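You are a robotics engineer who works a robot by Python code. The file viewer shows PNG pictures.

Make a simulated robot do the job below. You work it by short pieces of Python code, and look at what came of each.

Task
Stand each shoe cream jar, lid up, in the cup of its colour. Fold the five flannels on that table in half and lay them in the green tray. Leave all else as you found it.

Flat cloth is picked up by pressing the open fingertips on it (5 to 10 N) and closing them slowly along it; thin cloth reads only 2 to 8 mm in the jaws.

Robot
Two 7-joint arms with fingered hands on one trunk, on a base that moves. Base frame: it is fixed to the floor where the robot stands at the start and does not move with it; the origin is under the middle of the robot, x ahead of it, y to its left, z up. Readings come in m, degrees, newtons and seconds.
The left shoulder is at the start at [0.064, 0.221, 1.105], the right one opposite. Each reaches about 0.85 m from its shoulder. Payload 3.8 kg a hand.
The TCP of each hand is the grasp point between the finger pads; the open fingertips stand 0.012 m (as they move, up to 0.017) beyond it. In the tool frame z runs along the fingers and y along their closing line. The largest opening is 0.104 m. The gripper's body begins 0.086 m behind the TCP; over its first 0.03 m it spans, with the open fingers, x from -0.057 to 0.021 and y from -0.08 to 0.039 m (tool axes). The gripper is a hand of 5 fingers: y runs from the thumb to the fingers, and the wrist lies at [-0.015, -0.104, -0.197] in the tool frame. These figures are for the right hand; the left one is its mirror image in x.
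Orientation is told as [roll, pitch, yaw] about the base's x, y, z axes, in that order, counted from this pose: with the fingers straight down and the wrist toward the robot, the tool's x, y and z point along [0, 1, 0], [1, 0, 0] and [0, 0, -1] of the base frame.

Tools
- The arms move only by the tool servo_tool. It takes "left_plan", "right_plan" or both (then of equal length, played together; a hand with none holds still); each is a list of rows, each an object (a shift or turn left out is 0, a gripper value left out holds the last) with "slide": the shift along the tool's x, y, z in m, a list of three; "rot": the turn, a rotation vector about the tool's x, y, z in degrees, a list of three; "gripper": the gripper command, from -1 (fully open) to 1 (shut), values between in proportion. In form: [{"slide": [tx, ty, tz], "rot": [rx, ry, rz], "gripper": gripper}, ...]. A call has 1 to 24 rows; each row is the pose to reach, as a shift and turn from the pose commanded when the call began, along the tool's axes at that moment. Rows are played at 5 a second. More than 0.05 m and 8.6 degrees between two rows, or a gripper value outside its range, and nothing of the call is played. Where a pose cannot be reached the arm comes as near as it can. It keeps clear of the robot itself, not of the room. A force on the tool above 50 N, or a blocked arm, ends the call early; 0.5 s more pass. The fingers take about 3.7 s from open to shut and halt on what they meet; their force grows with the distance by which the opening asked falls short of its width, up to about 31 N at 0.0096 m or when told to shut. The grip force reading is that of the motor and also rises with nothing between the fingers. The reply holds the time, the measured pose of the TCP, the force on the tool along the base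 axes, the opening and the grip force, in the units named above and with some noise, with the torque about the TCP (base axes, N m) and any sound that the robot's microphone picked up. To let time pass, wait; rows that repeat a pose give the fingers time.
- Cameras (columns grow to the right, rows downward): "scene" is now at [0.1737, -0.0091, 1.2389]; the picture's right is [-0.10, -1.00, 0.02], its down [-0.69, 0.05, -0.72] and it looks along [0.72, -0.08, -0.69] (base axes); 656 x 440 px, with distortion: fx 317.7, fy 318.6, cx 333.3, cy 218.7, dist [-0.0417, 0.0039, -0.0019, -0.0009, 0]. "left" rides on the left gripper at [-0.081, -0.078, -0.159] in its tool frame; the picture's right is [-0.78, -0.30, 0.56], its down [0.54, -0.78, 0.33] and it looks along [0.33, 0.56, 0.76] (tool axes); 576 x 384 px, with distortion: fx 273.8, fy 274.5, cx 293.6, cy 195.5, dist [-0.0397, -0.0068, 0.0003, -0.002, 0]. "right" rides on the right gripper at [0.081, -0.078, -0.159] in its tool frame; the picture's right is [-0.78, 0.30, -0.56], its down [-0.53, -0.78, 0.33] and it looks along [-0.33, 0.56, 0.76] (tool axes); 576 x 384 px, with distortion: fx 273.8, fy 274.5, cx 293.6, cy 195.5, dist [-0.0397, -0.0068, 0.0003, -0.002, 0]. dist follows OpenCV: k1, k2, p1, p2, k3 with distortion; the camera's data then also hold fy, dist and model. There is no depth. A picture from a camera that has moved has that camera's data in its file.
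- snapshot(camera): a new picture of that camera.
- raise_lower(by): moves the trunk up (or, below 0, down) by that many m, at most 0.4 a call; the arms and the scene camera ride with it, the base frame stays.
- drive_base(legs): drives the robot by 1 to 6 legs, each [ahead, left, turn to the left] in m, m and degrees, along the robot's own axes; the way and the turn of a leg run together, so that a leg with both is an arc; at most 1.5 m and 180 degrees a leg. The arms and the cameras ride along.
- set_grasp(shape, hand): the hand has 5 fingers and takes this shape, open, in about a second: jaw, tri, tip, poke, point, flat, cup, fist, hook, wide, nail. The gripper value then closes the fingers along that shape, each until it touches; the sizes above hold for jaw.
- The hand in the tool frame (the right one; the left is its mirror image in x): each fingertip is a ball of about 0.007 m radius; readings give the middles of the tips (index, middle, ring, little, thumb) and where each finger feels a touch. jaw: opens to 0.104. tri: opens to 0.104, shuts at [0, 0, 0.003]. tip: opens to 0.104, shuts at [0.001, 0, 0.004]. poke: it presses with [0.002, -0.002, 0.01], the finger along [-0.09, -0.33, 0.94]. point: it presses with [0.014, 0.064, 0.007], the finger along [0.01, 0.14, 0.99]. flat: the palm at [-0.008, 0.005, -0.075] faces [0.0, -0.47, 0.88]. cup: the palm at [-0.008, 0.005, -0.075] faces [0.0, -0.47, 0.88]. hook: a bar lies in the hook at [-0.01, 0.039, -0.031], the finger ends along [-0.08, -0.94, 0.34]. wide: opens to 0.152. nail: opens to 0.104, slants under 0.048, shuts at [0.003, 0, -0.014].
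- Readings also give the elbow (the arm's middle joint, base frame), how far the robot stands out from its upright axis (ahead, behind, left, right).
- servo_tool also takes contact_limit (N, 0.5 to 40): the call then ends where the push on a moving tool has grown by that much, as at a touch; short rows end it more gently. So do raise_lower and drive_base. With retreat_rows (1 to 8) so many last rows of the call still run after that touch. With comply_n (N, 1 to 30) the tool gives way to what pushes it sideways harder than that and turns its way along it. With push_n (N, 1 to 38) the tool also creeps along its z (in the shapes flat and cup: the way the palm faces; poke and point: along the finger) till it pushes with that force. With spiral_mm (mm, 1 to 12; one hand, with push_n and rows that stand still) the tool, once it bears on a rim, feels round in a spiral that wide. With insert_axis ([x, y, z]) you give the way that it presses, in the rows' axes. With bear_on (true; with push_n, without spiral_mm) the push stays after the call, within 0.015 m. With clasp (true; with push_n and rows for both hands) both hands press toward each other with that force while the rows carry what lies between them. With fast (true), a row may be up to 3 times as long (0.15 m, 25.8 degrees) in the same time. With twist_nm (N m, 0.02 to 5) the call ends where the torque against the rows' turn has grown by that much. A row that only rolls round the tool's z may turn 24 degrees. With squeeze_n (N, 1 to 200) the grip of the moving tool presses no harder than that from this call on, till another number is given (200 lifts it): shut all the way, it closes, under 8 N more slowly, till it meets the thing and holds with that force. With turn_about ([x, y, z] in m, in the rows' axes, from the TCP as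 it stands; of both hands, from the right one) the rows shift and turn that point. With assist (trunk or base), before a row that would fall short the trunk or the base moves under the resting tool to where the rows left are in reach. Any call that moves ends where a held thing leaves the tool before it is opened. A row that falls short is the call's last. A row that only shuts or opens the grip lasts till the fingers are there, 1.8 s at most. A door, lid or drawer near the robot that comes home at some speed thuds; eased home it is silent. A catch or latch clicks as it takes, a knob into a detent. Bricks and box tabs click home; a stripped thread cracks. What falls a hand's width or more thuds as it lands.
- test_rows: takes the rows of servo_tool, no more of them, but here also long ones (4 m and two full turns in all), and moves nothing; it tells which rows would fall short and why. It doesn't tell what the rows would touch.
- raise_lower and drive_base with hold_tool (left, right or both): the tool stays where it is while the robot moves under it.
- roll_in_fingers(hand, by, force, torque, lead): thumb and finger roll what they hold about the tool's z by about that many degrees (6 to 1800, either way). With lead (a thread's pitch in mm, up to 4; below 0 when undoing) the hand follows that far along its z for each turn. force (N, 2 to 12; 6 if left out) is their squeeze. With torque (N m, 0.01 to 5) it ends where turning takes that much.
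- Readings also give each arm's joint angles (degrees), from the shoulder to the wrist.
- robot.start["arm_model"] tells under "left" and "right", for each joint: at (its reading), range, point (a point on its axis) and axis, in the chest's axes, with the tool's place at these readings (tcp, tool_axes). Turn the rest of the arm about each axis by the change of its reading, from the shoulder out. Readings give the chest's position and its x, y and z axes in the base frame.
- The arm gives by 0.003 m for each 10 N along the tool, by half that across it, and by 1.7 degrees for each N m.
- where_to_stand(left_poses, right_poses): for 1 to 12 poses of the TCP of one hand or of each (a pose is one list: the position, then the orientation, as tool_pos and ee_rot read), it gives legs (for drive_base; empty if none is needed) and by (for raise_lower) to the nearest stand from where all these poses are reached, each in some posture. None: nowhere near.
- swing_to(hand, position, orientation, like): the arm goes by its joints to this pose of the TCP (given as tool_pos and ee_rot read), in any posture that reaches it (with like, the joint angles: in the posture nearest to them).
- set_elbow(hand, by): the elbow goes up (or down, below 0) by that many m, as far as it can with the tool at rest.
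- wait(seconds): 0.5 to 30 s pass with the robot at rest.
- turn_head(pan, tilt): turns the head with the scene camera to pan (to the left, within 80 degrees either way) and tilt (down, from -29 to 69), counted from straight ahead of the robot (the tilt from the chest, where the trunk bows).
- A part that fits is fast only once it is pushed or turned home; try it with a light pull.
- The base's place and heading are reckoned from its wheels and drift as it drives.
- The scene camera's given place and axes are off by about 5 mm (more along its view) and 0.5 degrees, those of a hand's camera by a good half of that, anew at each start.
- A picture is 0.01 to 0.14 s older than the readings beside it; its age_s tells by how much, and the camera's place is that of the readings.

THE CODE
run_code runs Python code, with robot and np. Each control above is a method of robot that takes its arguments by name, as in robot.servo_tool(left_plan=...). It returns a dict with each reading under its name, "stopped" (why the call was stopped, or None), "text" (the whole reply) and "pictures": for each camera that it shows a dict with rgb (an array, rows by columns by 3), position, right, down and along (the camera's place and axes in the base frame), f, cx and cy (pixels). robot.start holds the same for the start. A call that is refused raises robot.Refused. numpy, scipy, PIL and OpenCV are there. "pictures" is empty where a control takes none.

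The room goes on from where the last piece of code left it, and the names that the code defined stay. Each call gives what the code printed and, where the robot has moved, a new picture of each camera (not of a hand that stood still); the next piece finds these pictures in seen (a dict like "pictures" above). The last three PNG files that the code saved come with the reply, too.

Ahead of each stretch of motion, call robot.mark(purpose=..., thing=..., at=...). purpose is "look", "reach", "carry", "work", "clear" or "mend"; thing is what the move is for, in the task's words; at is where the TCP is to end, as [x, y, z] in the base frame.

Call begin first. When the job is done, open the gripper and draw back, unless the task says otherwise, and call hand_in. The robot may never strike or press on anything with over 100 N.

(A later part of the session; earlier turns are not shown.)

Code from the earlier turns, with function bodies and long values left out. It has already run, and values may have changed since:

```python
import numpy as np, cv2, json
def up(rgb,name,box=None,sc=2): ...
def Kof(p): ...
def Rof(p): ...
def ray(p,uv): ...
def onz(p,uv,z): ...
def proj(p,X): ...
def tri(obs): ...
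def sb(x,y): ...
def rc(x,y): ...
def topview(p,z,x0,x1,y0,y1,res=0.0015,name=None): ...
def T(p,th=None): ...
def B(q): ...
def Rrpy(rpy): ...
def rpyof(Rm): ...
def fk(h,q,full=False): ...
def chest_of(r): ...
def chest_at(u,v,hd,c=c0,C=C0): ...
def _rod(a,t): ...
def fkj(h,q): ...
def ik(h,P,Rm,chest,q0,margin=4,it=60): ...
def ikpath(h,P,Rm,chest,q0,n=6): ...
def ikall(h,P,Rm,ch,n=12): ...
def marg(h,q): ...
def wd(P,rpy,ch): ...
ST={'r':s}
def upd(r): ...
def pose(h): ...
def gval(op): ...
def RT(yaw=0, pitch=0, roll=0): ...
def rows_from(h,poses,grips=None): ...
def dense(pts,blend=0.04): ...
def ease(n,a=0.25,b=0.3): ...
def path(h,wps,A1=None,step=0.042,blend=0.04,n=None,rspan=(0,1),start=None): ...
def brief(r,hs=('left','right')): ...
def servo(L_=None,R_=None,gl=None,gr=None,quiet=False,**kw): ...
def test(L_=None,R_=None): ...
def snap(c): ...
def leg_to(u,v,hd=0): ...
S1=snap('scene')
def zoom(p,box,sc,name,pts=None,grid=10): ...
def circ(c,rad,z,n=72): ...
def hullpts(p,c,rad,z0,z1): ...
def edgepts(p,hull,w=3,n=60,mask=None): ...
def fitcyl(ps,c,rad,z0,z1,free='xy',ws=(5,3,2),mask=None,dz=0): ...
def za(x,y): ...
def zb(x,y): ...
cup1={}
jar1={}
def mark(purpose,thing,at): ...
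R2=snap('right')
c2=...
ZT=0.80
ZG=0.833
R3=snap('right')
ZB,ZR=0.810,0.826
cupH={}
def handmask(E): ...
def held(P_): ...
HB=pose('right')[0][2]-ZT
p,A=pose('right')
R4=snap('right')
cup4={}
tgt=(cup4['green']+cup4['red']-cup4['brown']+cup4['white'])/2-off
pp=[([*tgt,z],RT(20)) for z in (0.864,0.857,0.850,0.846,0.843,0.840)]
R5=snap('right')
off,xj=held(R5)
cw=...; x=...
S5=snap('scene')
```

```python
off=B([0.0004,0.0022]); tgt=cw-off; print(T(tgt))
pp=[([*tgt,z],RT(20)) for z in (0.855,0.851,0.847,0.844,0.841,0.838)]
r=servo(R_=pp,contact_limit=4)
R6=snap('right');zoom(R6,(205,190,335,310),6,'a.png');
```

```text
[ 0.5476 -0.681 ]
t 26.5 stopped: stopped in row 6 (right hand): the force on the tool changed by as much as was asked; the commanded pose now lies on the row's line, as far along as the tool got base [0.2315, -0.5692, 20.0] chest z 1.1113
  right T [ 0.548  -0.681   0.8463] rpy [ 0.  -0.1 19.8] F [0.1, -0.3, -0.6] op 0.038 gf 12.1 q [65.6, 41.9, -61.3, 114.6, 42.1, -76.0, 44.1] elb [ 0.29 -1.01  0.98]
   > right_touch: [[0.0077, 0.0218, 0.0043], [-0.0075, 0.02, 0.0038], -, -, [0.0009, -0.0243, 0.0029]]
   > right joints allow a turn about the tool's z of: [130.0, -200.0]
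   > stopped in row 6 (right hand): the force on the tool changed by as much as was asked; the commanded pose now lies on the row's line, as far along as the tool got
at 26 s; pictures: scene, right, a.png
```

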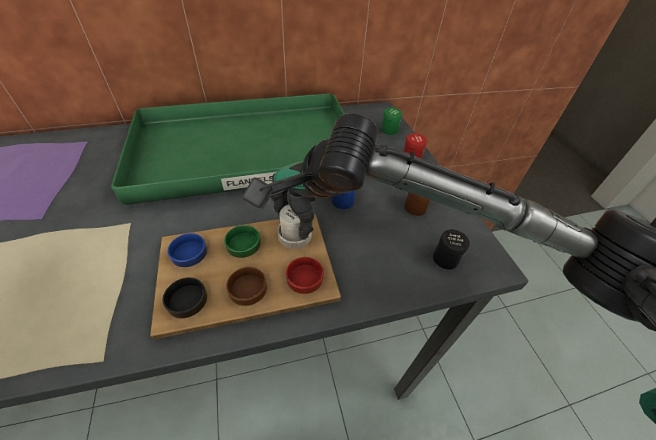

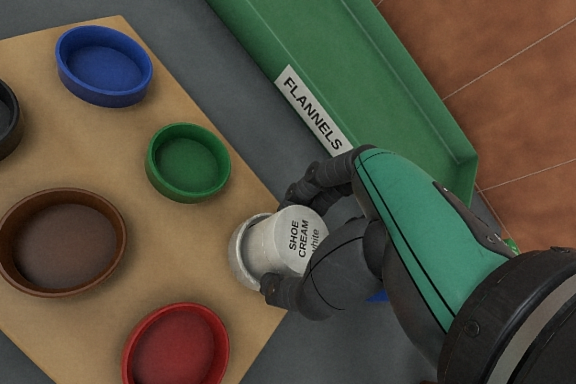

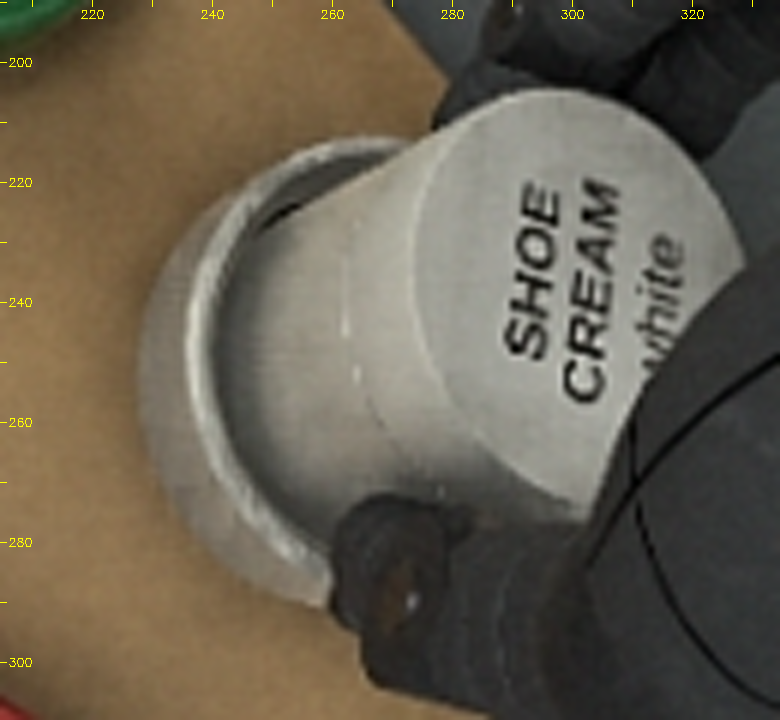

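```python
jarH={}
for n in jar1:
    x=fitcyl([S1],jar1[n]+B([-0.004,0.001]),0.0228,ZT,ZT+0.0508,'xy',ws=(3,2,1.5)); jarH[n]=np.array([x['x'],x['y']])+B([-0.002,-0.0003]); print(n,T(jarH[n]),round(x['res'],2))
x=fitcyl([R3],jarH['blue'],0.023,ZT,ZT+0.0505,'xy',ws=(5,3,2)); print('blue R3',T([x['x'],x['y']]),x['res'])
x=fitcyl([R3],jarH['green'],0.023,ZT,ZT+0.0505,'xy',ws=(5,3,2)); print('green R3',T([x['x'],x['y']]),x['res'])
for n in ('green','red','blue','brown'):
    x=fitcyl([R5],cw+(cup1[n]-cup1['white']),0.029,ZB,ZR,'xy',ws=(4,2,1.5)); cupH[n]=np.array([x['x'],x['y']])
cupH['white']=cw; cupH['black']=cupH['blue']+cupH['brown']-cupH['green']
OPN=gval(0.070)
def release(name):
    p,A=pose('right'); mark("clear",name+" shoe cream jar",[*p[:2],0.90])
    return servo(R_=[(p,A)],gr=[gval(0.066)],quiet=True)
def pick(name,yaw=20,zt=0.895,pitch=0):
    p,A=pose('right'); A1=RT(yaw,pitch); t=jarH[name]-(A1@np.array([0.001,0.001,0]))[:2]
    mark("reach",name+" shoe cream jar",[*t,ZG])
    pp=path('right',[[*p[:2],zt+0.012],[*t,zt+0.012],[*t,ZG]],A1,step=0.04,blend=0.035,rspan=(0.15,0.8))
    print(len(pp),'rows')
    r=servo(R_=pp+[pp[-1]]*2,gr=[OPN]*len(pp)+[1,1],squeeze_n=12)
    return r
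release('white'); r=pick('blue')
HB=pose('right')[0][2]-ZT
R7=snap('right'); off,xj=held(R7); print('off',T(off),xj['res']); zoom(R7,(180,140,400,360),3,'a.png',xj['hull'][0]);
```

```text
green [ 0.8604 -0.9834] 0.24
red [ 0.7354 -0.9896] 0.24
blue [ 0.6262 -0.7895] 0.24
brown [ 0.5784 -0.9266] 0.2
white [ 0.4835 -0.8219] 0.01
black [ 0.4502 -0.9258] 0.24
blue R3 [ 0.626  -0.7875] 0.45634362030935577
green R3 [ 0.8591 -0.9787] 0.28903450060135283
8 rows
t 32.5 stopped: None base [0.2315, -0.5692, 20.0] chest z 1.1114
  right T [ 0.6254 -0.7914  0.8329] rpy [ 0.   0.1 19.9] F [-0.3, -0.2, 0.2] op 0.038 gf 9.7 q [64.8, 48.5, -55.5, 98.2, 53.9, -64.2, 23.4] elb [ 0.27 -1.03  0.99]
   > right_touch: [[0.0075, 0.0206, 0.004], [-0.0068, 0.0196, 0.0033], -, -, [0.0008, -0.024, 0.003]]
   > right joints allow a turn about the tool's z of: [150.0, -110.0]
off [-0.0001  0.0022] 0.24980878721680946
at 32 s; pictures: scene, right, a.png
```

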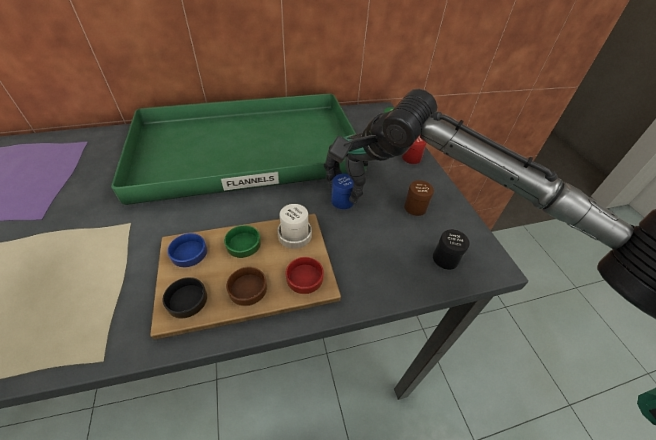

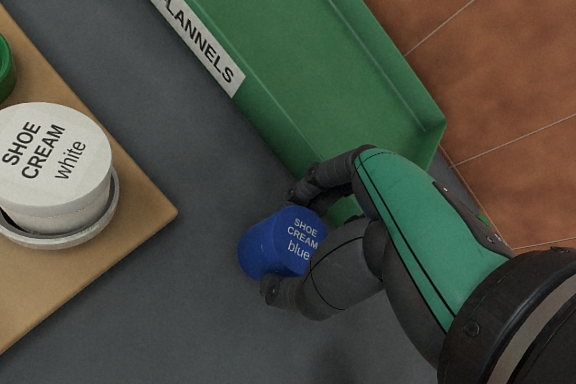

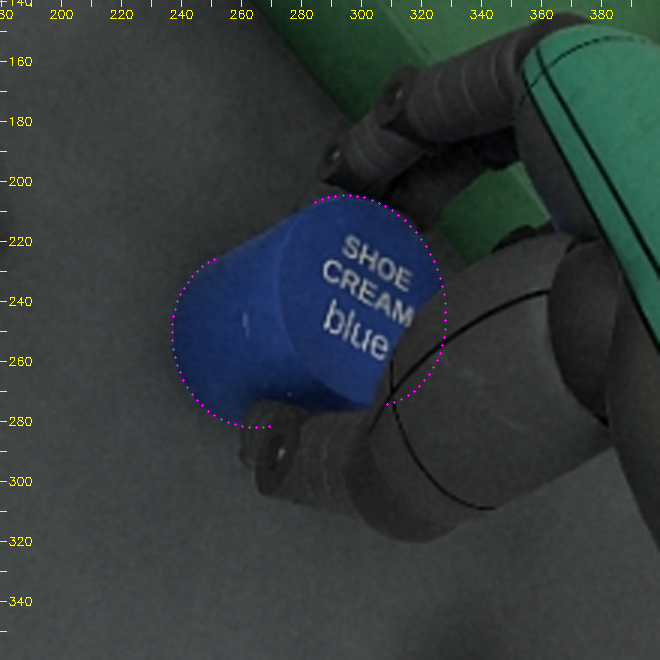

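```python
def cupmask(E): return (E[:,0]<250)|((E[:,1]>284)&(E[:,0]<257))
def carry(name,off,yaw=20,zt=0.916,pitch=0,via=()):
    p,A=pose('right'); A1=RT(yaw,pitch); o=(A1@A.T@np.r_[off,0])[:2]; tgt=cupH[name]-o
    mark("carry",name+" shoe cream jar",[*tgt,ZG+0.013])
    pp=path('right',[[*p[:2],zt],*via,[*tgt,zt],[*tgt,0.870]],A1,step=0.04,blend=0.03,rspan=(0.15,0.85))
    r=servo(R_=pp); return o
def align(name,o,png='a.png'):
    P_=snap('right'); o2,xj=held(P_)
    x=fitcyl([P_],cupH[name],0.029,ZB,ZR,'xy',ws=(5,3,1.5),mask=cupmask); c=np.array([x['x'],x['y']])
    print('off',T(o),T(o2),round(xj['res'],2),'cup',T(c),'was',T(cupH[name]),round(x['res'],2),x['n'])
    for n in cupH:
        if n!=name and n not in done:
            uv=proj(P_,[*cupH[n],ZR])
            if 10<uv[0]<260 and 10<uv[1]<370:
                y=fitcyl([P_],cupH[n],0.029,ZB,ZR,'xy',ws=(5,3,1.5)); print('   ',n,'shift',T(np.array([y['x'],y['y']])-cupH[n]),round(y['res'],2),y['n'])
    zoom(P_,(205,190,335,310),6,png,np.r_[xj['hull'][0],proj(P_,circ(c,0.029,ZR)),x['hull'][0]])
    return c,o2
def lower(c,o):
    p,A=pose('right'); tgt=c-o
    pp=[([*tgt,z+HB-0.033],A) for z in (0.865,0.860,0.855,0.850,0.846,0.843,0.840)]
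    r=servo(R_=pp,contact_limit=4); zb=r['right_tool_pos'][2]-HB; print('jar foot z',round(zb,4)); return zb
done=['white']
o=carry('blue',off); c,o2=align('blue',o)
```

```text
t 35.6 stopped: None base [0.2315, -0.5692, 20.0] chest z 1.1117
  right T [ 0.5456 -0.5038  0.8692] rpy [ 0.1  0.2 20.3] F [-0.1, 0.2, -0.8] op 0.038 gf 12.1 q [75.3, 10.6, -69.6, 95.5, 35.2, -84.6, 53.7] elb [ 0.35 -0.86  0.99]
   > right_touch: [[0.0076, 0.0202, 0.0033], [-0.0075, 0.0189, 0.0042], -, -, [0.0005, -0.0252, 0.003]]
   > right joints allow a turn about the tool's z of: [90.0, -120.0]
off [-0.0001  0.0022] [-0.0004  0.0023] 0.45 cup [ 0.547  -0.5021] was [ 0.5462 -0.5016] 0.02 30
    black shift [ 0.0008 -0.0007] 0.16 40
at 36 s; pictures: scene, right, a.png
```

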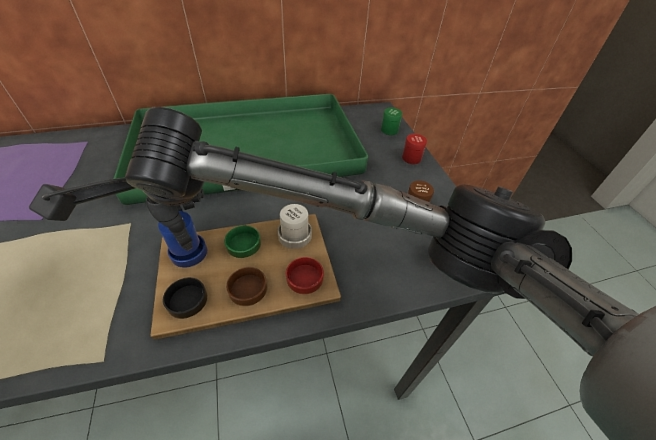

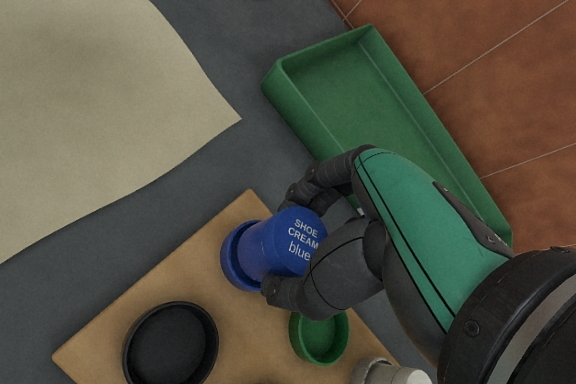

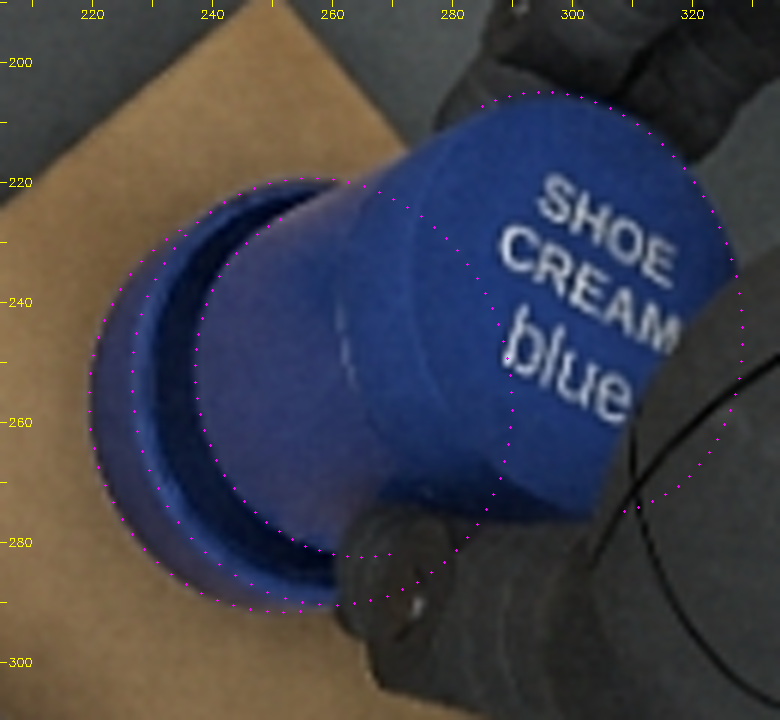

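```python
BIAS=B([0.0003,0.0005])
zb=lower(c+BIAS,o)
if zb<0.8175:
    done.append('blue'); release('blue'); r=pick('black')
    HB=pose('right')[0][2]-ZT
    R7=snap('right'); off,xj=held(R7); print('off',T(off),xj['res']); zoom(R7,(180,140,400,360),3,'a.png',xj['hull'][0]);
```

```text
t 37.5 stopped: stopped in row 7 (right hand): the force on the tool changed by as much as was asked; the commanded pose now lies on the row's line, as far along as the tool got base [0.2315, -0.5692, 20.0] chest z 1.111
  right T [ 0.5479 -0.5035  0.8472] rpy [ 0.1  0.2 20.3] F [-0.5, -0.7, -0.5] op 0.038 gf 12.4 q [74.4, 11.1, -71.6, 94.4, 34.2, -81.8, 54.4] elb [ 0.35 -0.86  0.98]
   > right_touch: [[0.008, 0.0199, 0.0039], [-0.0063, 0.019, 0.0043], -, -, [0.0006, -0.0248, 0.0036]]
   > right joints allow a turn about the tool's z of: [90.0, -120.0]
   > stopped in row 7 (right hand): the force on the tool changed by as much as was asked; the commanded pose now lies on the row's line, as far along as the tool got
jar foot z 0.8143
18 rows
t 45.5 stopped: None base [0.2315, -0.5692, 20.0] chest z 1.1105
  right T [ 0.4487 -0.927   0.8339] rpy [-0.2 -0.1 20. ] F [0.1, -0.5, -0.1] op 0.0386 gf 12.4 q [50.4, 101.1, -57.1, 131.1, 70.9, -36.0, 22.5] elb [ 0.08 -1.12  1.14]
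   > right_touch: [[0.0078, 0.021, 0.0044], [-0.0074, 0.0211, 0.0044], -, -, [0.0, -0.0219, 0.0032]]
   > right joints allow a turn about the tool's z of: [140.0, -190.0]
off [0.0013 0.0003] 0.34851386876170987
at 45 s; pictures: scene, right, a.png
```

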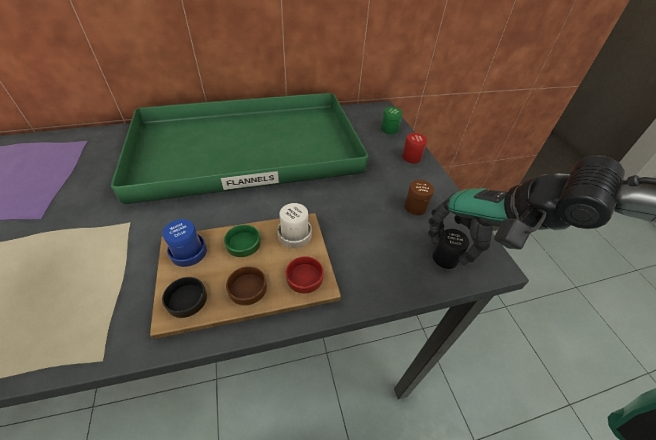

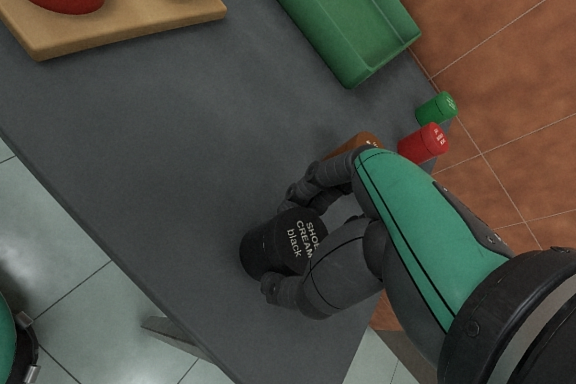

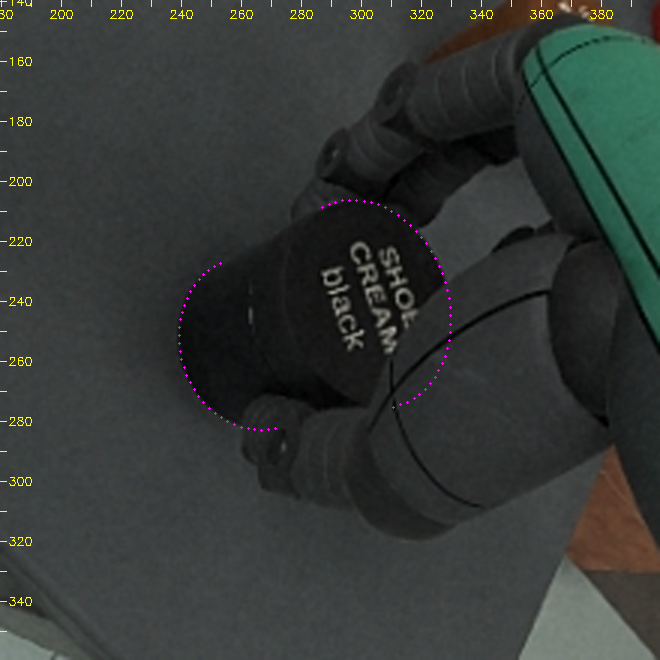

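```python
cupH['black']=cupH['black']+B([0.0008,-0.0007])
o=carry('black',off,zt=0.892); c,o2=align('black',o)
```

```text
t 49.3 stopped: None base [0.2315, -0.5692, 20.0] chest z 1.1107
  right T [ 0.4585 -0.5033  0.8698] rpy [ 0.2  0.  19.8] F [0.3, -0.2, -0.8] op 0.0383 gf 11.8 q [71.1, 12.3, -71.8, 112.4, 30.8, -95.2, 63.5] elb [ 0.34 -0.87  0.97]
   > right_touch: [[0.0083, 0.0212, 0.0038], [-0.007, 0.0218, 0.0046], -, -, [0.0002, -0.023, 0.0035]]
   > right joints allow a turn about the tool's z of: [120.0, -220.0]
off [0.0013 0.0003] [0.0031 0.0002] 0.36 cup [ 0.4594 -0.5027] was [ 0.4585 -0.5033] 0.02 28
at 49 s; pictures: scene, right, a.png
```

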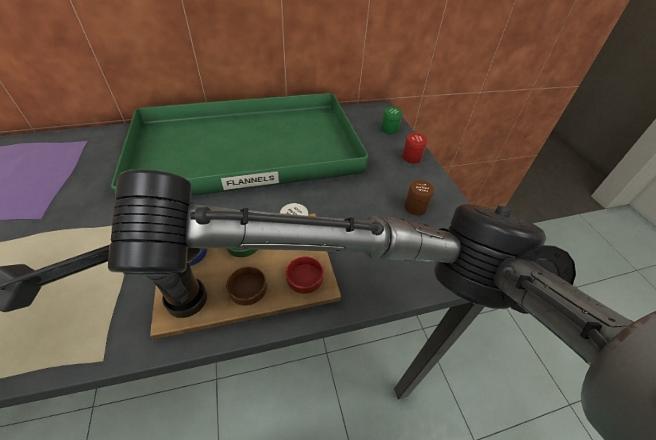

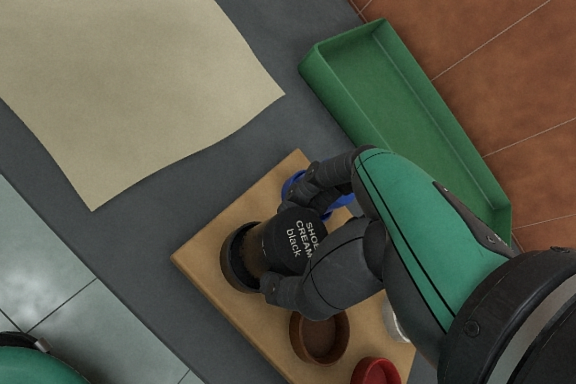

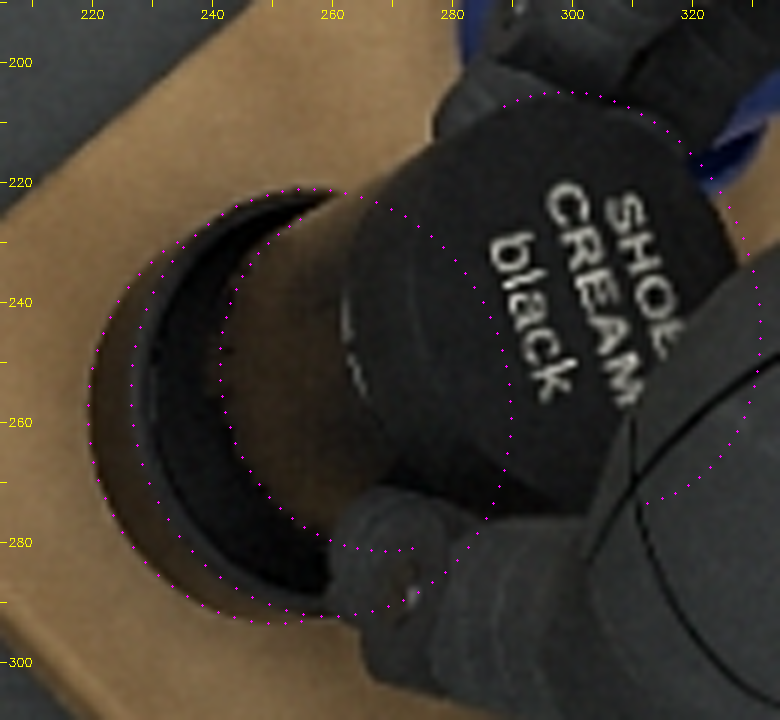

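```python
zb=lower(c+BIAS,B([0.0015,0.0006]))
if zb<0.8175:
    done.append('black'); release('black'); r=pick('brown')
    HB=pose('right')[0][2]-ZT
    R7=snap('right'); off,xj=held(R7); print('off',T(off),xj['res']); zoom(R7,(180,140,400,360),3,'a.png',xj['hull'][0]);
```

```text
t 51.2 stopped: stopped in row 7 (right hand): the force on the tool changed by as much as was asked; the commanded pose now lies on the row's line, as far along as the tool got base [0.2315, -0.5692, 20.0] chest z 1.1107
  right T [ 0.4586 -0.5029  0.8488] rpy [ 0.2 -0.1 19.8] F [0.0, -0.5, -0.5] op 0.0383 gf 12.0 q [69.2, 12.9, -73.5, 111.7, 28.5, -92.9, 63.8] elb [ 0.34 -0.87  0.96]
   > right_touch: [[0.0081, 0.021, 0.0038], [-0.0072, 0.021, 0.004], -, -, [0.0007, -0.0243, 0.0025]]
   > right joints allow a turn about the tool's z of: [120.0, -220.0]
   > stopped in row 7 (right hand): the force on the tool changed by as much as was asked; the commanded pose now lies on the row's line, as far along as the tool got
jar foot z 0.8149
18 rows
t 59.0 stopped: None base [0.2315, -0.5692, 20.0] chest z 1.1101
  right T [ 0.5782 -0.9284  0.8336] rpy [-0.1  0.  20.2] F [0.5, -0.4, 0.0] op 0.0386 gf 12.3 q [50.3, 70.3, -42.3, 103.9, 70.1, -55.6, 7.9] elb [ 0.18 -1.1   1.03]
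   > right_touch: [[0.0071, 0.0207, 0.004], [-0.0082, 0.0212, 0.004], -, -, [-0.0001, -0.0241, 0.0034]]
   > right joints allow a turn about the tool's z of: [170.0, -160.0]
off [0.0015 0.0004] 0.24309820384509817
at 59 s; pictures: scene, right, a.png
```

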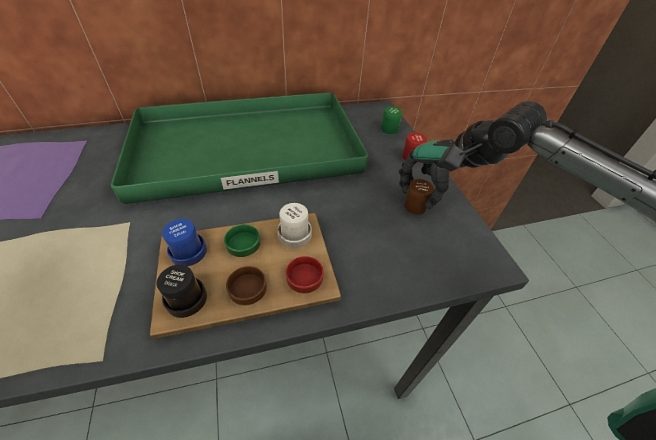

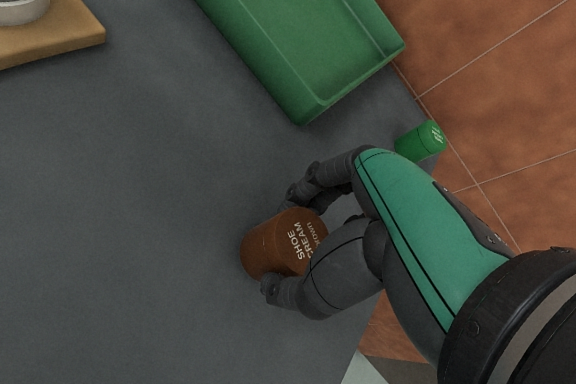

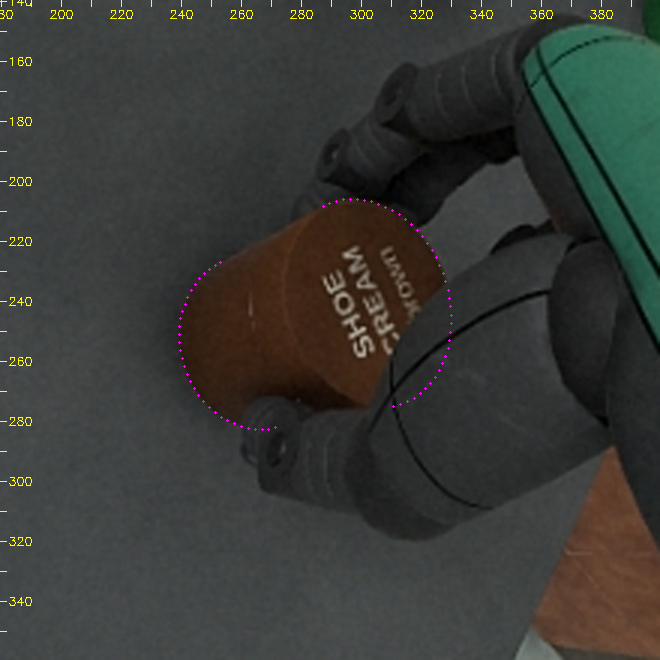

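```python
cupH['brown']=cupH['brown']+B([0.001,0.0])
o=carry('brown',off,zt=0.916); c,o2=align('brown',o)
```

```text
t 62.5 stopped: None base [0.2315, -0.5692, 20.0] chest z 1.1106
  right T [ 0.4585 -0.5907  0.8696] rpy [ 0.1  0.  20.2] F [0.1, -0.8, -1.0] op 0.038 gf 11.8 q [66.8, 29.0, -66.2, 125.2, 34.5, -92.9, 58.8] elb [ 0.32 -0.95  0.96]
   > right_touch: [[0.0072, 0.0215, 0.0038], [-0.0079, 0.021, 0.0042], -, -, [0.0003, -0.0238, 0.0036]]
   > right joints allow a turn about the tool's z of: [110.0, -230.0]
off [0.0015 0.0004] [0.0014 0.0002] 0.16 cup [ 0.46   -0.5907] was [ 0.4595 -0.5913] 0.04 27
at 62 s; pictures: scene, right, a.png
```

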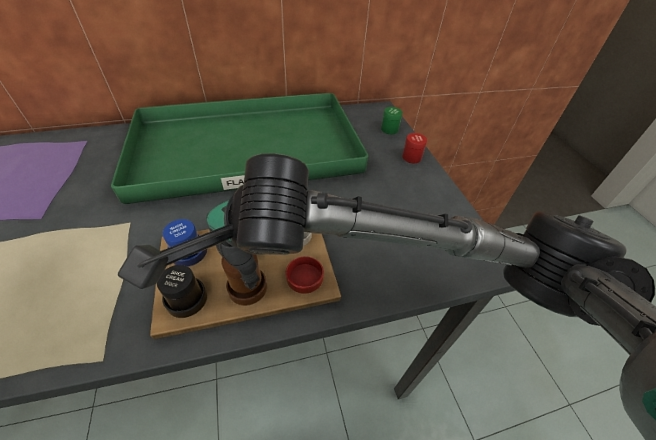

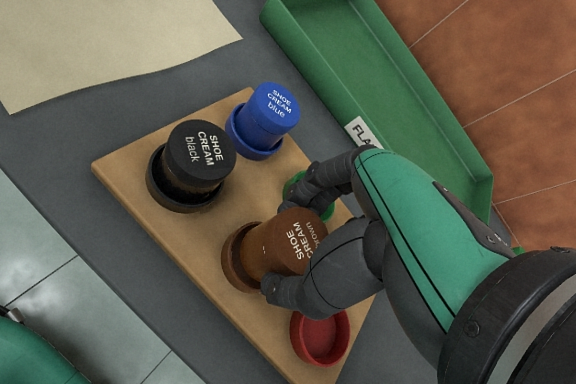

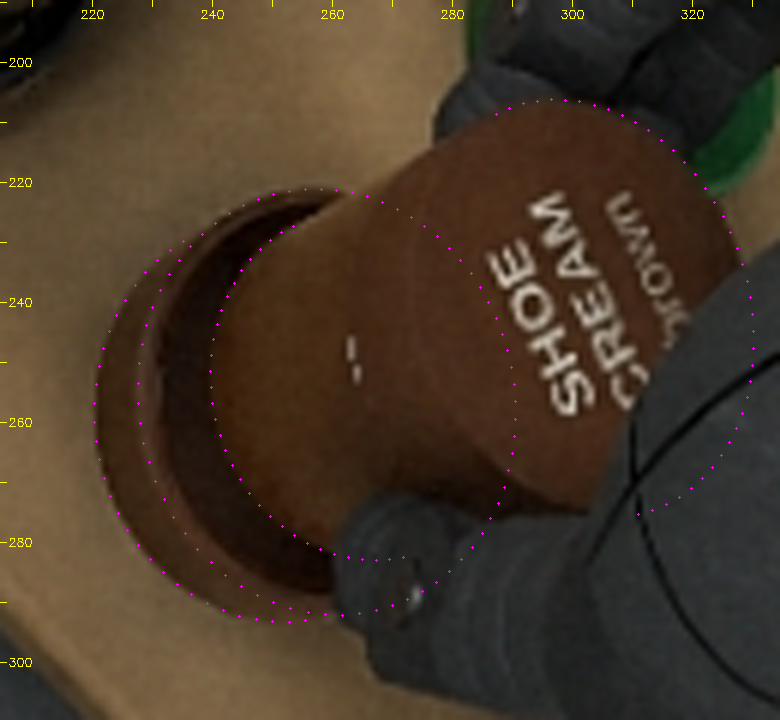

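```python
zb=lower(c+BIAS,o)
if zb<0.8175:
    done.append('brown')
    p,A=pose('right'); t=jarH['red']
    pp=path('right',[[*p[:2],.907],[*t,.907],[*t,ZG]],RT(5),step=0.04,blend=0.035,rspan=(0.15,0.8))
    tx=robot.test_rows(right_plan=rows_from('right',pp))['text']; print(tx)
    if tx.startswith('every row'):
        release('brown'); r=pick('red',yaw=5)
        HB=pose('right')[0][2]-ZT
        R7=snap('right'); off,xj=held(R7); print('off',T(off),xj['res']); zoom(R7,(180,140,400,360),3,'a.png',xj['hull'][0]);
```

```text
t 64.3 stopped: stopped in row 7 (right hand): the force on the tool changed by as much as was asked; the commanded pose now lies on the row's line, as far along as the tool got base [0.2315, -0.5692, 20.0] chest z 1.1105
  right T [ 0.4589 -0.5912  0.8483] rpy [ 0.1  0.1 20.1] F [-0.1, -0.5, -0.3] op 0.0383 gf 11.9 q [64.6, 29.7, -67.8, 124.5, 31.9, -90.4, 58.8] elb [ 0.31 -0.95  0.95]
   > right_touch: [[0.0067, 0.0212, 0.0037], [-0.0081, 0.0217, 0.0044], -, -, [0.0007, -0.024, 0.003]]
   > right joints allow a turn about the tool's z of: [100.0, -230.0]
   > stopped in row 7 (right hand): the force on the tool changed by as much as was asked; the commanded pose now lies on the row's line, as far along as the tool got
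jar foot z 0.8147
every row is in reach
right fingertips at the last pose, as now bent (base frame): [[1.048, -0.66, 0.831], [1.057, -0.676, 0.831], [1.035, -0.703, 0.9], [1.04, -0.714, 0.906], [1.003, -0.691, 0.832]]
20 rows
t 72.7 stopped: None base [0.2315, -0.5692, 20.0] chest z 1.1109
  right T [ 0.7344 -0.9917  0.8341] rpy [-0.1  0.   4.9] F [-0.2, -0.1, 0.7] op 0.0374 gf 12.0 q [72.4, 41.1, -45.0, 54.5, 59.2, -59.5, -2.0] elb [ 0.3  -1.01  1.01]
   > right_touch: [[0.008, 0.0198, 0.0046], [-0.0066, 0.02, 0.0034], -, -, [-0.0009, -0.0238, 0.0028]]
   > right joints allow a turn about the tool's z of: [80.0, -30.0]
off [0.0001 0.0003] 0.026364089744506984
at 73 s; pictures: scene, right, a.png
```

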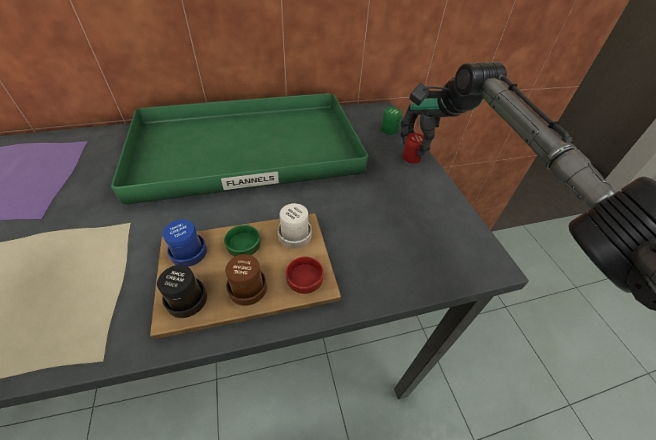

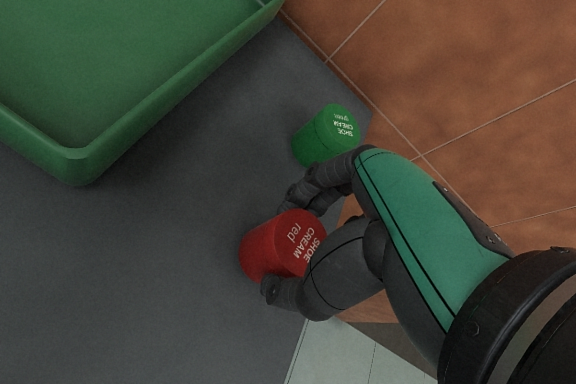

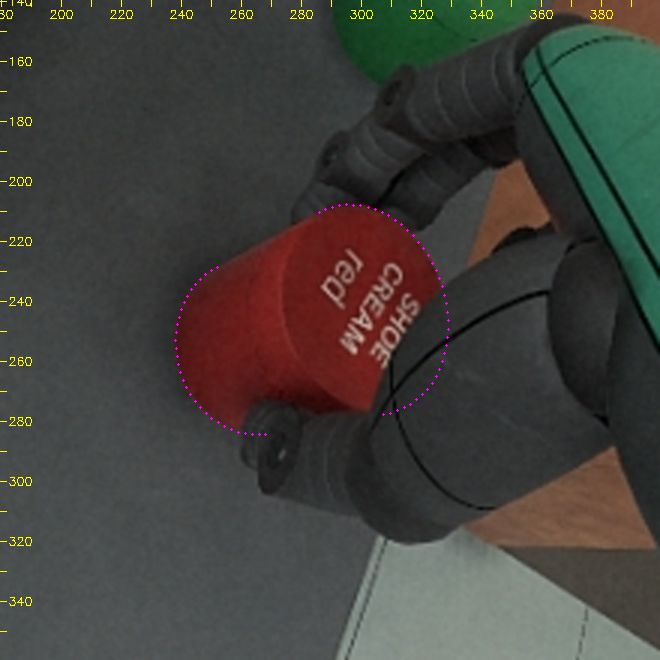

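```python
x=fitcyl([R7],jarH['green'],0.023,ZT,ZT+0.0505,'xy',ws=(6,3,2),mask=lambda E:E[:,1]<148); print('green',T([x['x'],x['y']]),x['res'],T(jarH['green'])); jarH['green']=np.array([x['x'],x['y']])
cupH['red']=cupH['red']+B([0.001,0.0])
o=carry('red',off,zt=0.906); c,o2=align('red',o)
```

```text
green [ 0.8577 -0.9835] 0.2172516960238135 [ 0.8604 -0.9834]
t 76.5 stopped: None base [0.2315, -0.5692, 20.0] chest z 1.1106
  right T [ 0.4603 -0.6803  0.8692] rpy [-0.2  0.3 20. ] F [0.0, -0.4, -1.2] op 0.0374 gf 12.0 q [60.6, 46.8, -57.4, 133.6, 40.8, -86.3, 51.9] elb [ 0.26 -1.03  0.97]
   > right_touch: [[0.0078, 0.0201, 0.0039], [-0.0071, 0.02, 0.0044], -, -, [-0.0004, -0.0233, 0.0029]]
   > right joints allow a turn about the tool's z of: [110.0, -220.0]
off [0.     0.0003] [-0.0006  0.0002] 0.25 cup [ 0.4599 -0.679 ] was [ 0.4605 -0.6798] 0.17 30
    green shift [0.0008 0.0009] 0.22 50
at 77 s; pictures: scene, right, a.png
```

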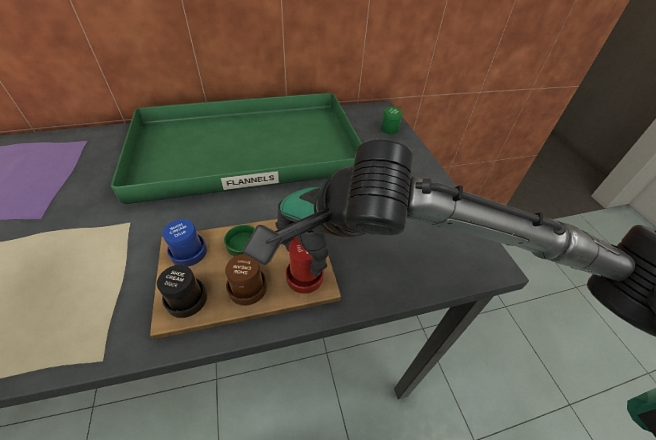

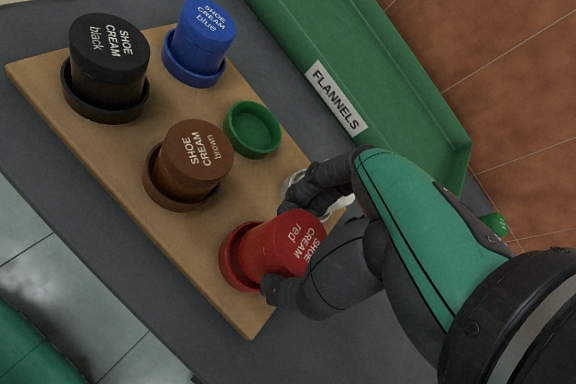

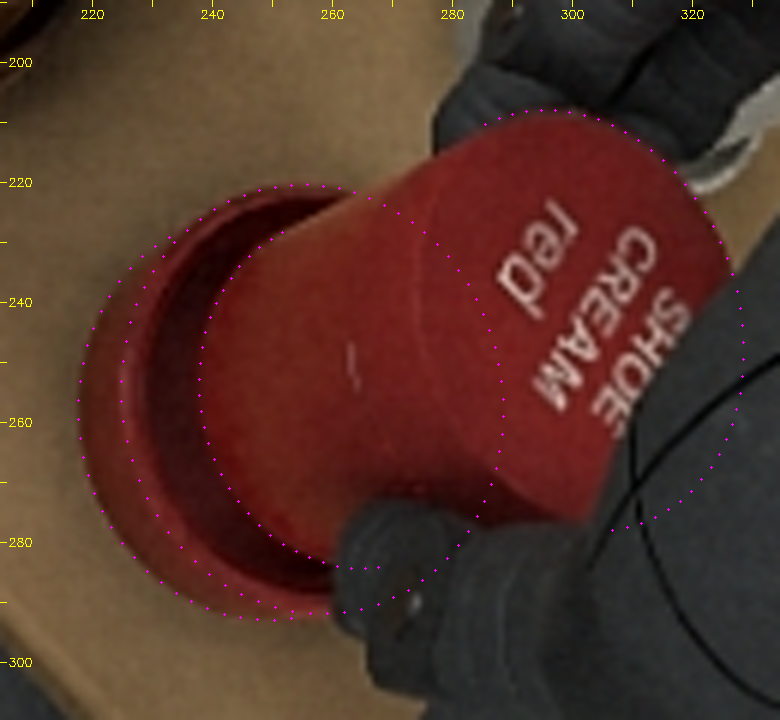

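```python
zb=lower(c+BIAS,(o+o2)/2)
if zb<0.8175:
    done.append('red'); release('red')
    p,A=pose('right'); t=jarH['green']-B([0.115+0.008,0])
    mark("reach","green shoe cream jar",[*jarH['green'],ZG])
    pp=path('right',[[*p[:2],.91],[*t,.905]],RT(3),step=0.04,blend=0.035,rspan=(0.15,0.9))
    r=servo(R_=pp,gr=[OPN]*len(pp))
    r=upd(robot.drive_base(legs=[[0.115,0,0]])); brief(r); print(T(r['robot x, y, heading'][:2]))
    R8=snap('right')
    x=fitcyl([R8],jarH['green'],0.023,ZT,ZT+0.0505,'xy',ws=(10,6,3,2)); print('green',T([x['x'],x['y']]),x['res']); zoom(R8,(160,160,380,380),3,'a.png',x['hull'][0]);
```

```text
t 78.4 stopped: stopped in row 7 (right hand): the force on the tool changed by as much as was asked; the commanded pose now lies on the row's line, as far along as the tool got base [0.2315, -0.5692, 20.0] chest z 1.1106
  right T [ 0.4602 -0.6779  0.85  ] rpy [-0.2  0.2 20. ] F [-0.2, -0.3, 0.4] op 0.0371 gf 12.2 q [58.4, 46.7, -59.1, 132.8, 37.6, -84.2, 52.1] elb [ 0.26 -1.03  0.97]
   > right_touch: [[0.0084, 0.0192, 0.0047], [-0.0063, 0.0197, 0.0037], -, -, [-0.001, -0.0246, 0.0028]]
   > right joints allow a turn about the tool's z of: [40.0, -220.0]
   > stopped in row 7 (right hand): the force on the tool changed by as much as was asked; the commanded pose now lies on the row's line, as far along as the tool got
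jar foot z 0.8159
t 83.5 stopped: None base [0.2315, -0.5692, 20.0] chest z 1.1099
  right T [ 0.7353 -0.9835  0.9047] rpy [ 0.4 -0.1  3.4] F [0.2, -0.3, 0.5] op 0.0713 gf 0.1 q [78.3, 41.8, -44.0, 58.1, 57.8, -67.9, 2.2] elb [ 0.31 -1.01  1.03]
   > right joints allow a turn about the tool's z of: [80.0, -30.0]
t 85.5 stopped: None base [0.3422, -0.5278, 20.3] chest z 1.1098
  left T [ 0.559  -0.2502  0.9795] rpy [-0.1 -0.2 -9.7] F [0.4, 0.2, -0.5] op 0.1038 gf 0.1 q [73.7, 108.6, -52.2, 130.4, 93.3, -57.4, 17.9] elb [ 0.15 -0.11  1.15]
  right T [ 0.8532 -0.9828  0.9038] rpy [ 0.3 -0.1  3.4] F [0.0, -0.3, -0.1] op 0.0713 gf 0.1 q [78.1, 41.9, -44.0, 58.5, 57.7, -67.8, 2.4] elb [ 0.43 -1.01  1.03]
[ 0.1406 -0.6131]
green [ 0.8604 -0.9846] 0.23874659697923495
at 86 s; pictures: scene, right, left, a.png
```

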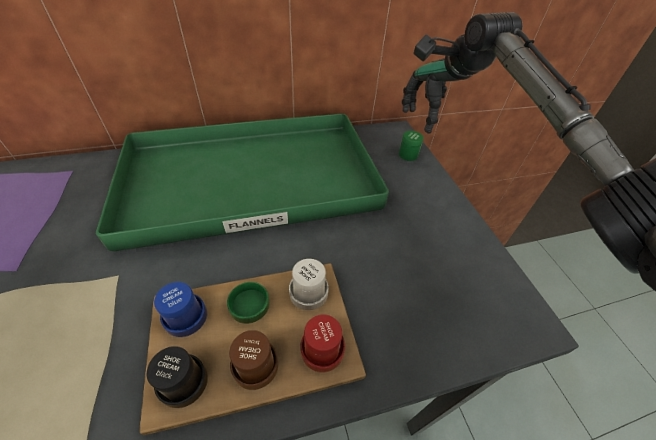

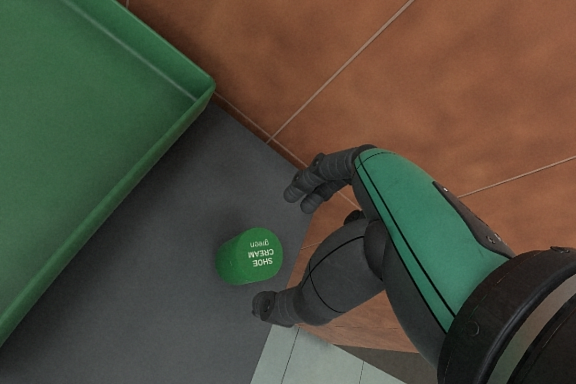

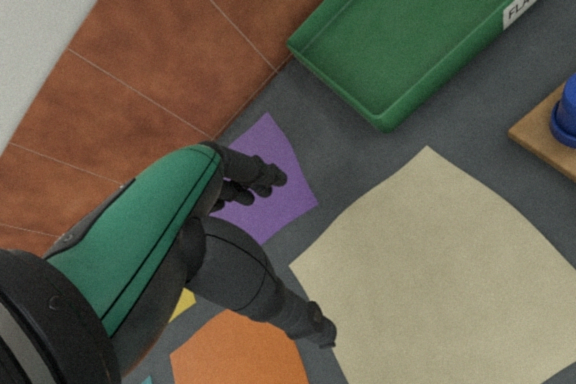

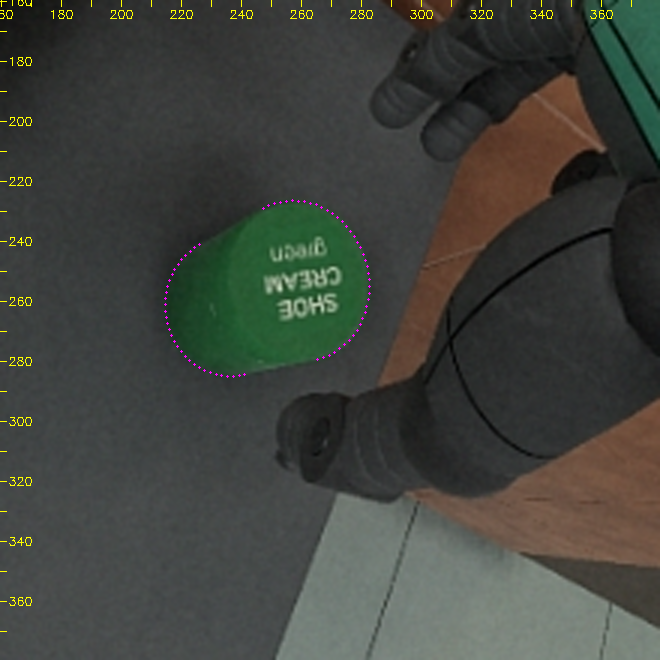

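```python
S8=snap('scene')
jarH['green']=np.array([x['x'],x['y']])
ya=fitcyl([S1],cupH['green'],0.0284,ZB,ZR,'xy',ws=(5,3,2)); yb=fitcyl([S8],cupH['green'],0.0284,ZB,ZR,'xy',ws=(5,3,2))
sh=np.array([yb['x']-ya['x'],yb['y']-ya['y']]); print('shift',T(sh),ya['res'],yb['res'])
cupH['green']=cupH['green']+B([0.0008,0.0005])+sh
t=jarH['green']-B([0.0008,0.001])
pp=path('right',[[*t,0.875],[*t,ZG]],RT(3),step=0.025,blend=0.02)
r=servo(R_=pp+[pp[-1]]*2,gr=[OPN]*len(pp)+[1,1],squeeze_n=12)
HB=pose('right')[0][2]-ZT
R7=snap('right'); off,xj=held(R7); print('off',T(off),xj['res']); zoom(R7,(180,140,400,360),3,'a.png',xj['hull'][0]);
p,A=pose('right'); tgt=cupH['green']
pp=path('right',[[*p[:2],.916],[*tgt,.916],[*tgt,0.847]],RT(20),step=0.04,blend=0.03,rspan=(0.15,0.85)); test(R_=pp)
ch=chest_of(ST['r']);q=np.array(ST['r']['right_joint angles'])
for P,A in pp[::3]+pp[-1:]:
    q,ep,er=ik('right',P,A,ch,q); print(np.round(q),round(ep),np.round(T(ch[0]+ch[1]@fkj('right',q)[3][3]),2))
```

```text
shift [ 0.0005 -0.0006] 0.24428413287208733 0.17113443825671792
t 89.0 stopped: None base [0.3422, -0.5277, 20.3] chest z 1.1098
  right T [ 0.859  -0.9854  0.8338] rpy [-0.1  0.1  2.9] F [-0.3, 0.1, 0.6] op 0.0368 gf 9.5 q [73.0, 39.1, -44.3, 53.1, 56.1, -60.0, 0.5] elb [ 0.43 -1.    1.01]
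   > right_touch: [[0.0055, 0.019, 0.0043], [-0.0081, 0.018, 0.0037], -, -, [0.0005, -0.0259, 0.0023]]
   > right joints allow a turn about the tool's z of: [80.0, -30.0]
off [-0.0017  0.001 ] 0.024001496539450794
TEST: every row is in reach
right fingertips at the last pose, as now bent (base frame): [[0.729, -0.347, 0.843], [0.74, -0.36, 0.843], [0.727, -0.391, 0.909], [0.734, -0.4, 0.915], [0.691, -0.388, 0.844]]
[ 74.  39. -44.  54.  56. -61.   1.] 0 [ 0.43 -1.    1.01]
[ 78.  41. -44.  60.  56. -69.   4.] 0 [ 0.43 -1.01  1.03]
[ 69.  49. -43.  89.  55. -75.  21.] 0 [ 0.39 -1.04  1.01]
[ 65.  50. -45. 110.  52. -81.  34.] 0 [ 0.38 -1.04  1.  ]
[ 65.  44. -50. 123.  47. -89.  46.] 0 [ 0.4  -1.02  0.99]
[ 68.  32. -58. 130.  41. -99.  56.] 0 [ 0.43 -0.96  0.97]
[ 64.  28. -66. 130.  32. -97.  61.] 0 [ 0.43 -0.95  0.95]
[ 62.  30. -68. 129.  29. -94.  61.] 0 [ 0.42 -0.95  0.94]
at 89 s; pictures: scene, right, a.png
```

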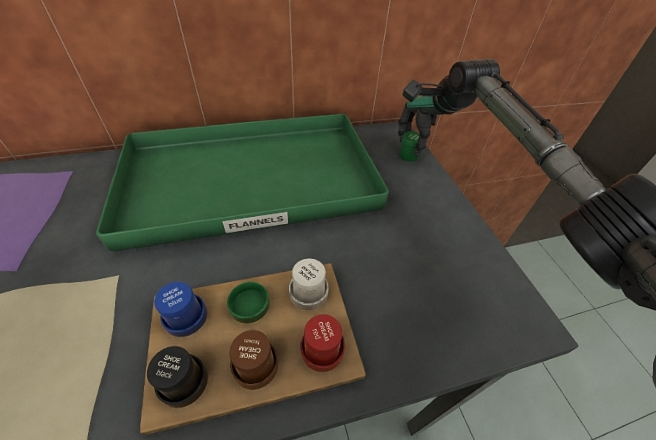

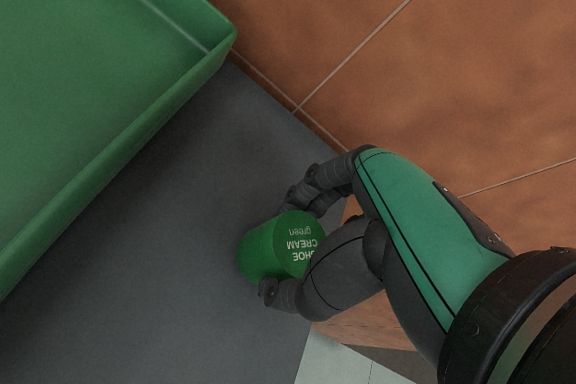

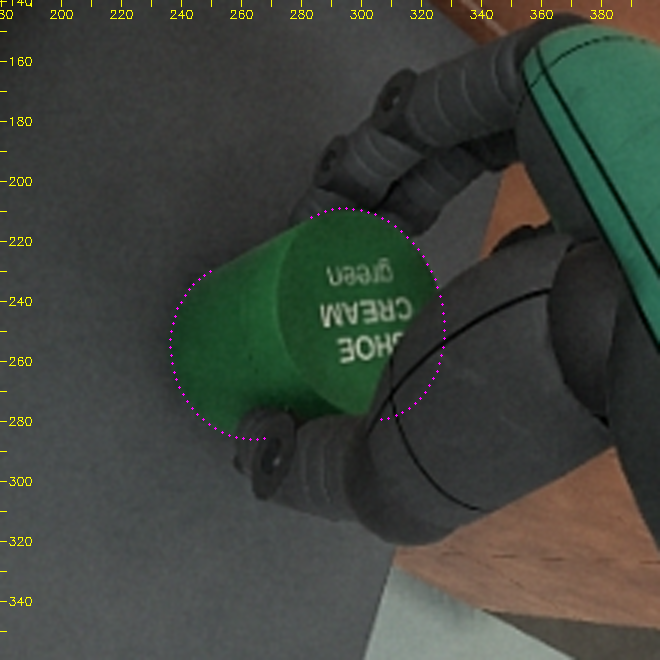

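```python
o=carry('green',off,zt=0.918); c,o2=align('green',o)
```

```text
t 93.4 stopped: None base [0.3422, -0.5278, 20.3] chest z 1.1095
  right T [ 0.5489 -0.5915  0.8691] rpy [ 0.3  0.1 20.4] F [0.1, -0.3, -0.7] op 0.036 gf 11.4 q [64.5, 29.2, -66.1, 130.2, 32.8, -96.2, 60.7] elb [ 0.43 -0.95  0.95]
   > right_touch: [[0.0062, 0.0193, 0.0047], [-0.0082, 0.0173, 0.0036], -, -, [0.0003, -0.0259, 0.0034]]
   > right joints allow a turn about the tool's z of: [100.0, -230.0]
off [-0.0019  0.0005] [-0.0023  0.0002] 0.28 cup [ 0.5483 -0.5908] was [ 0.5483 -0.5904] 0.13 29
at 93 s; pictures: scene, right, a.png
```

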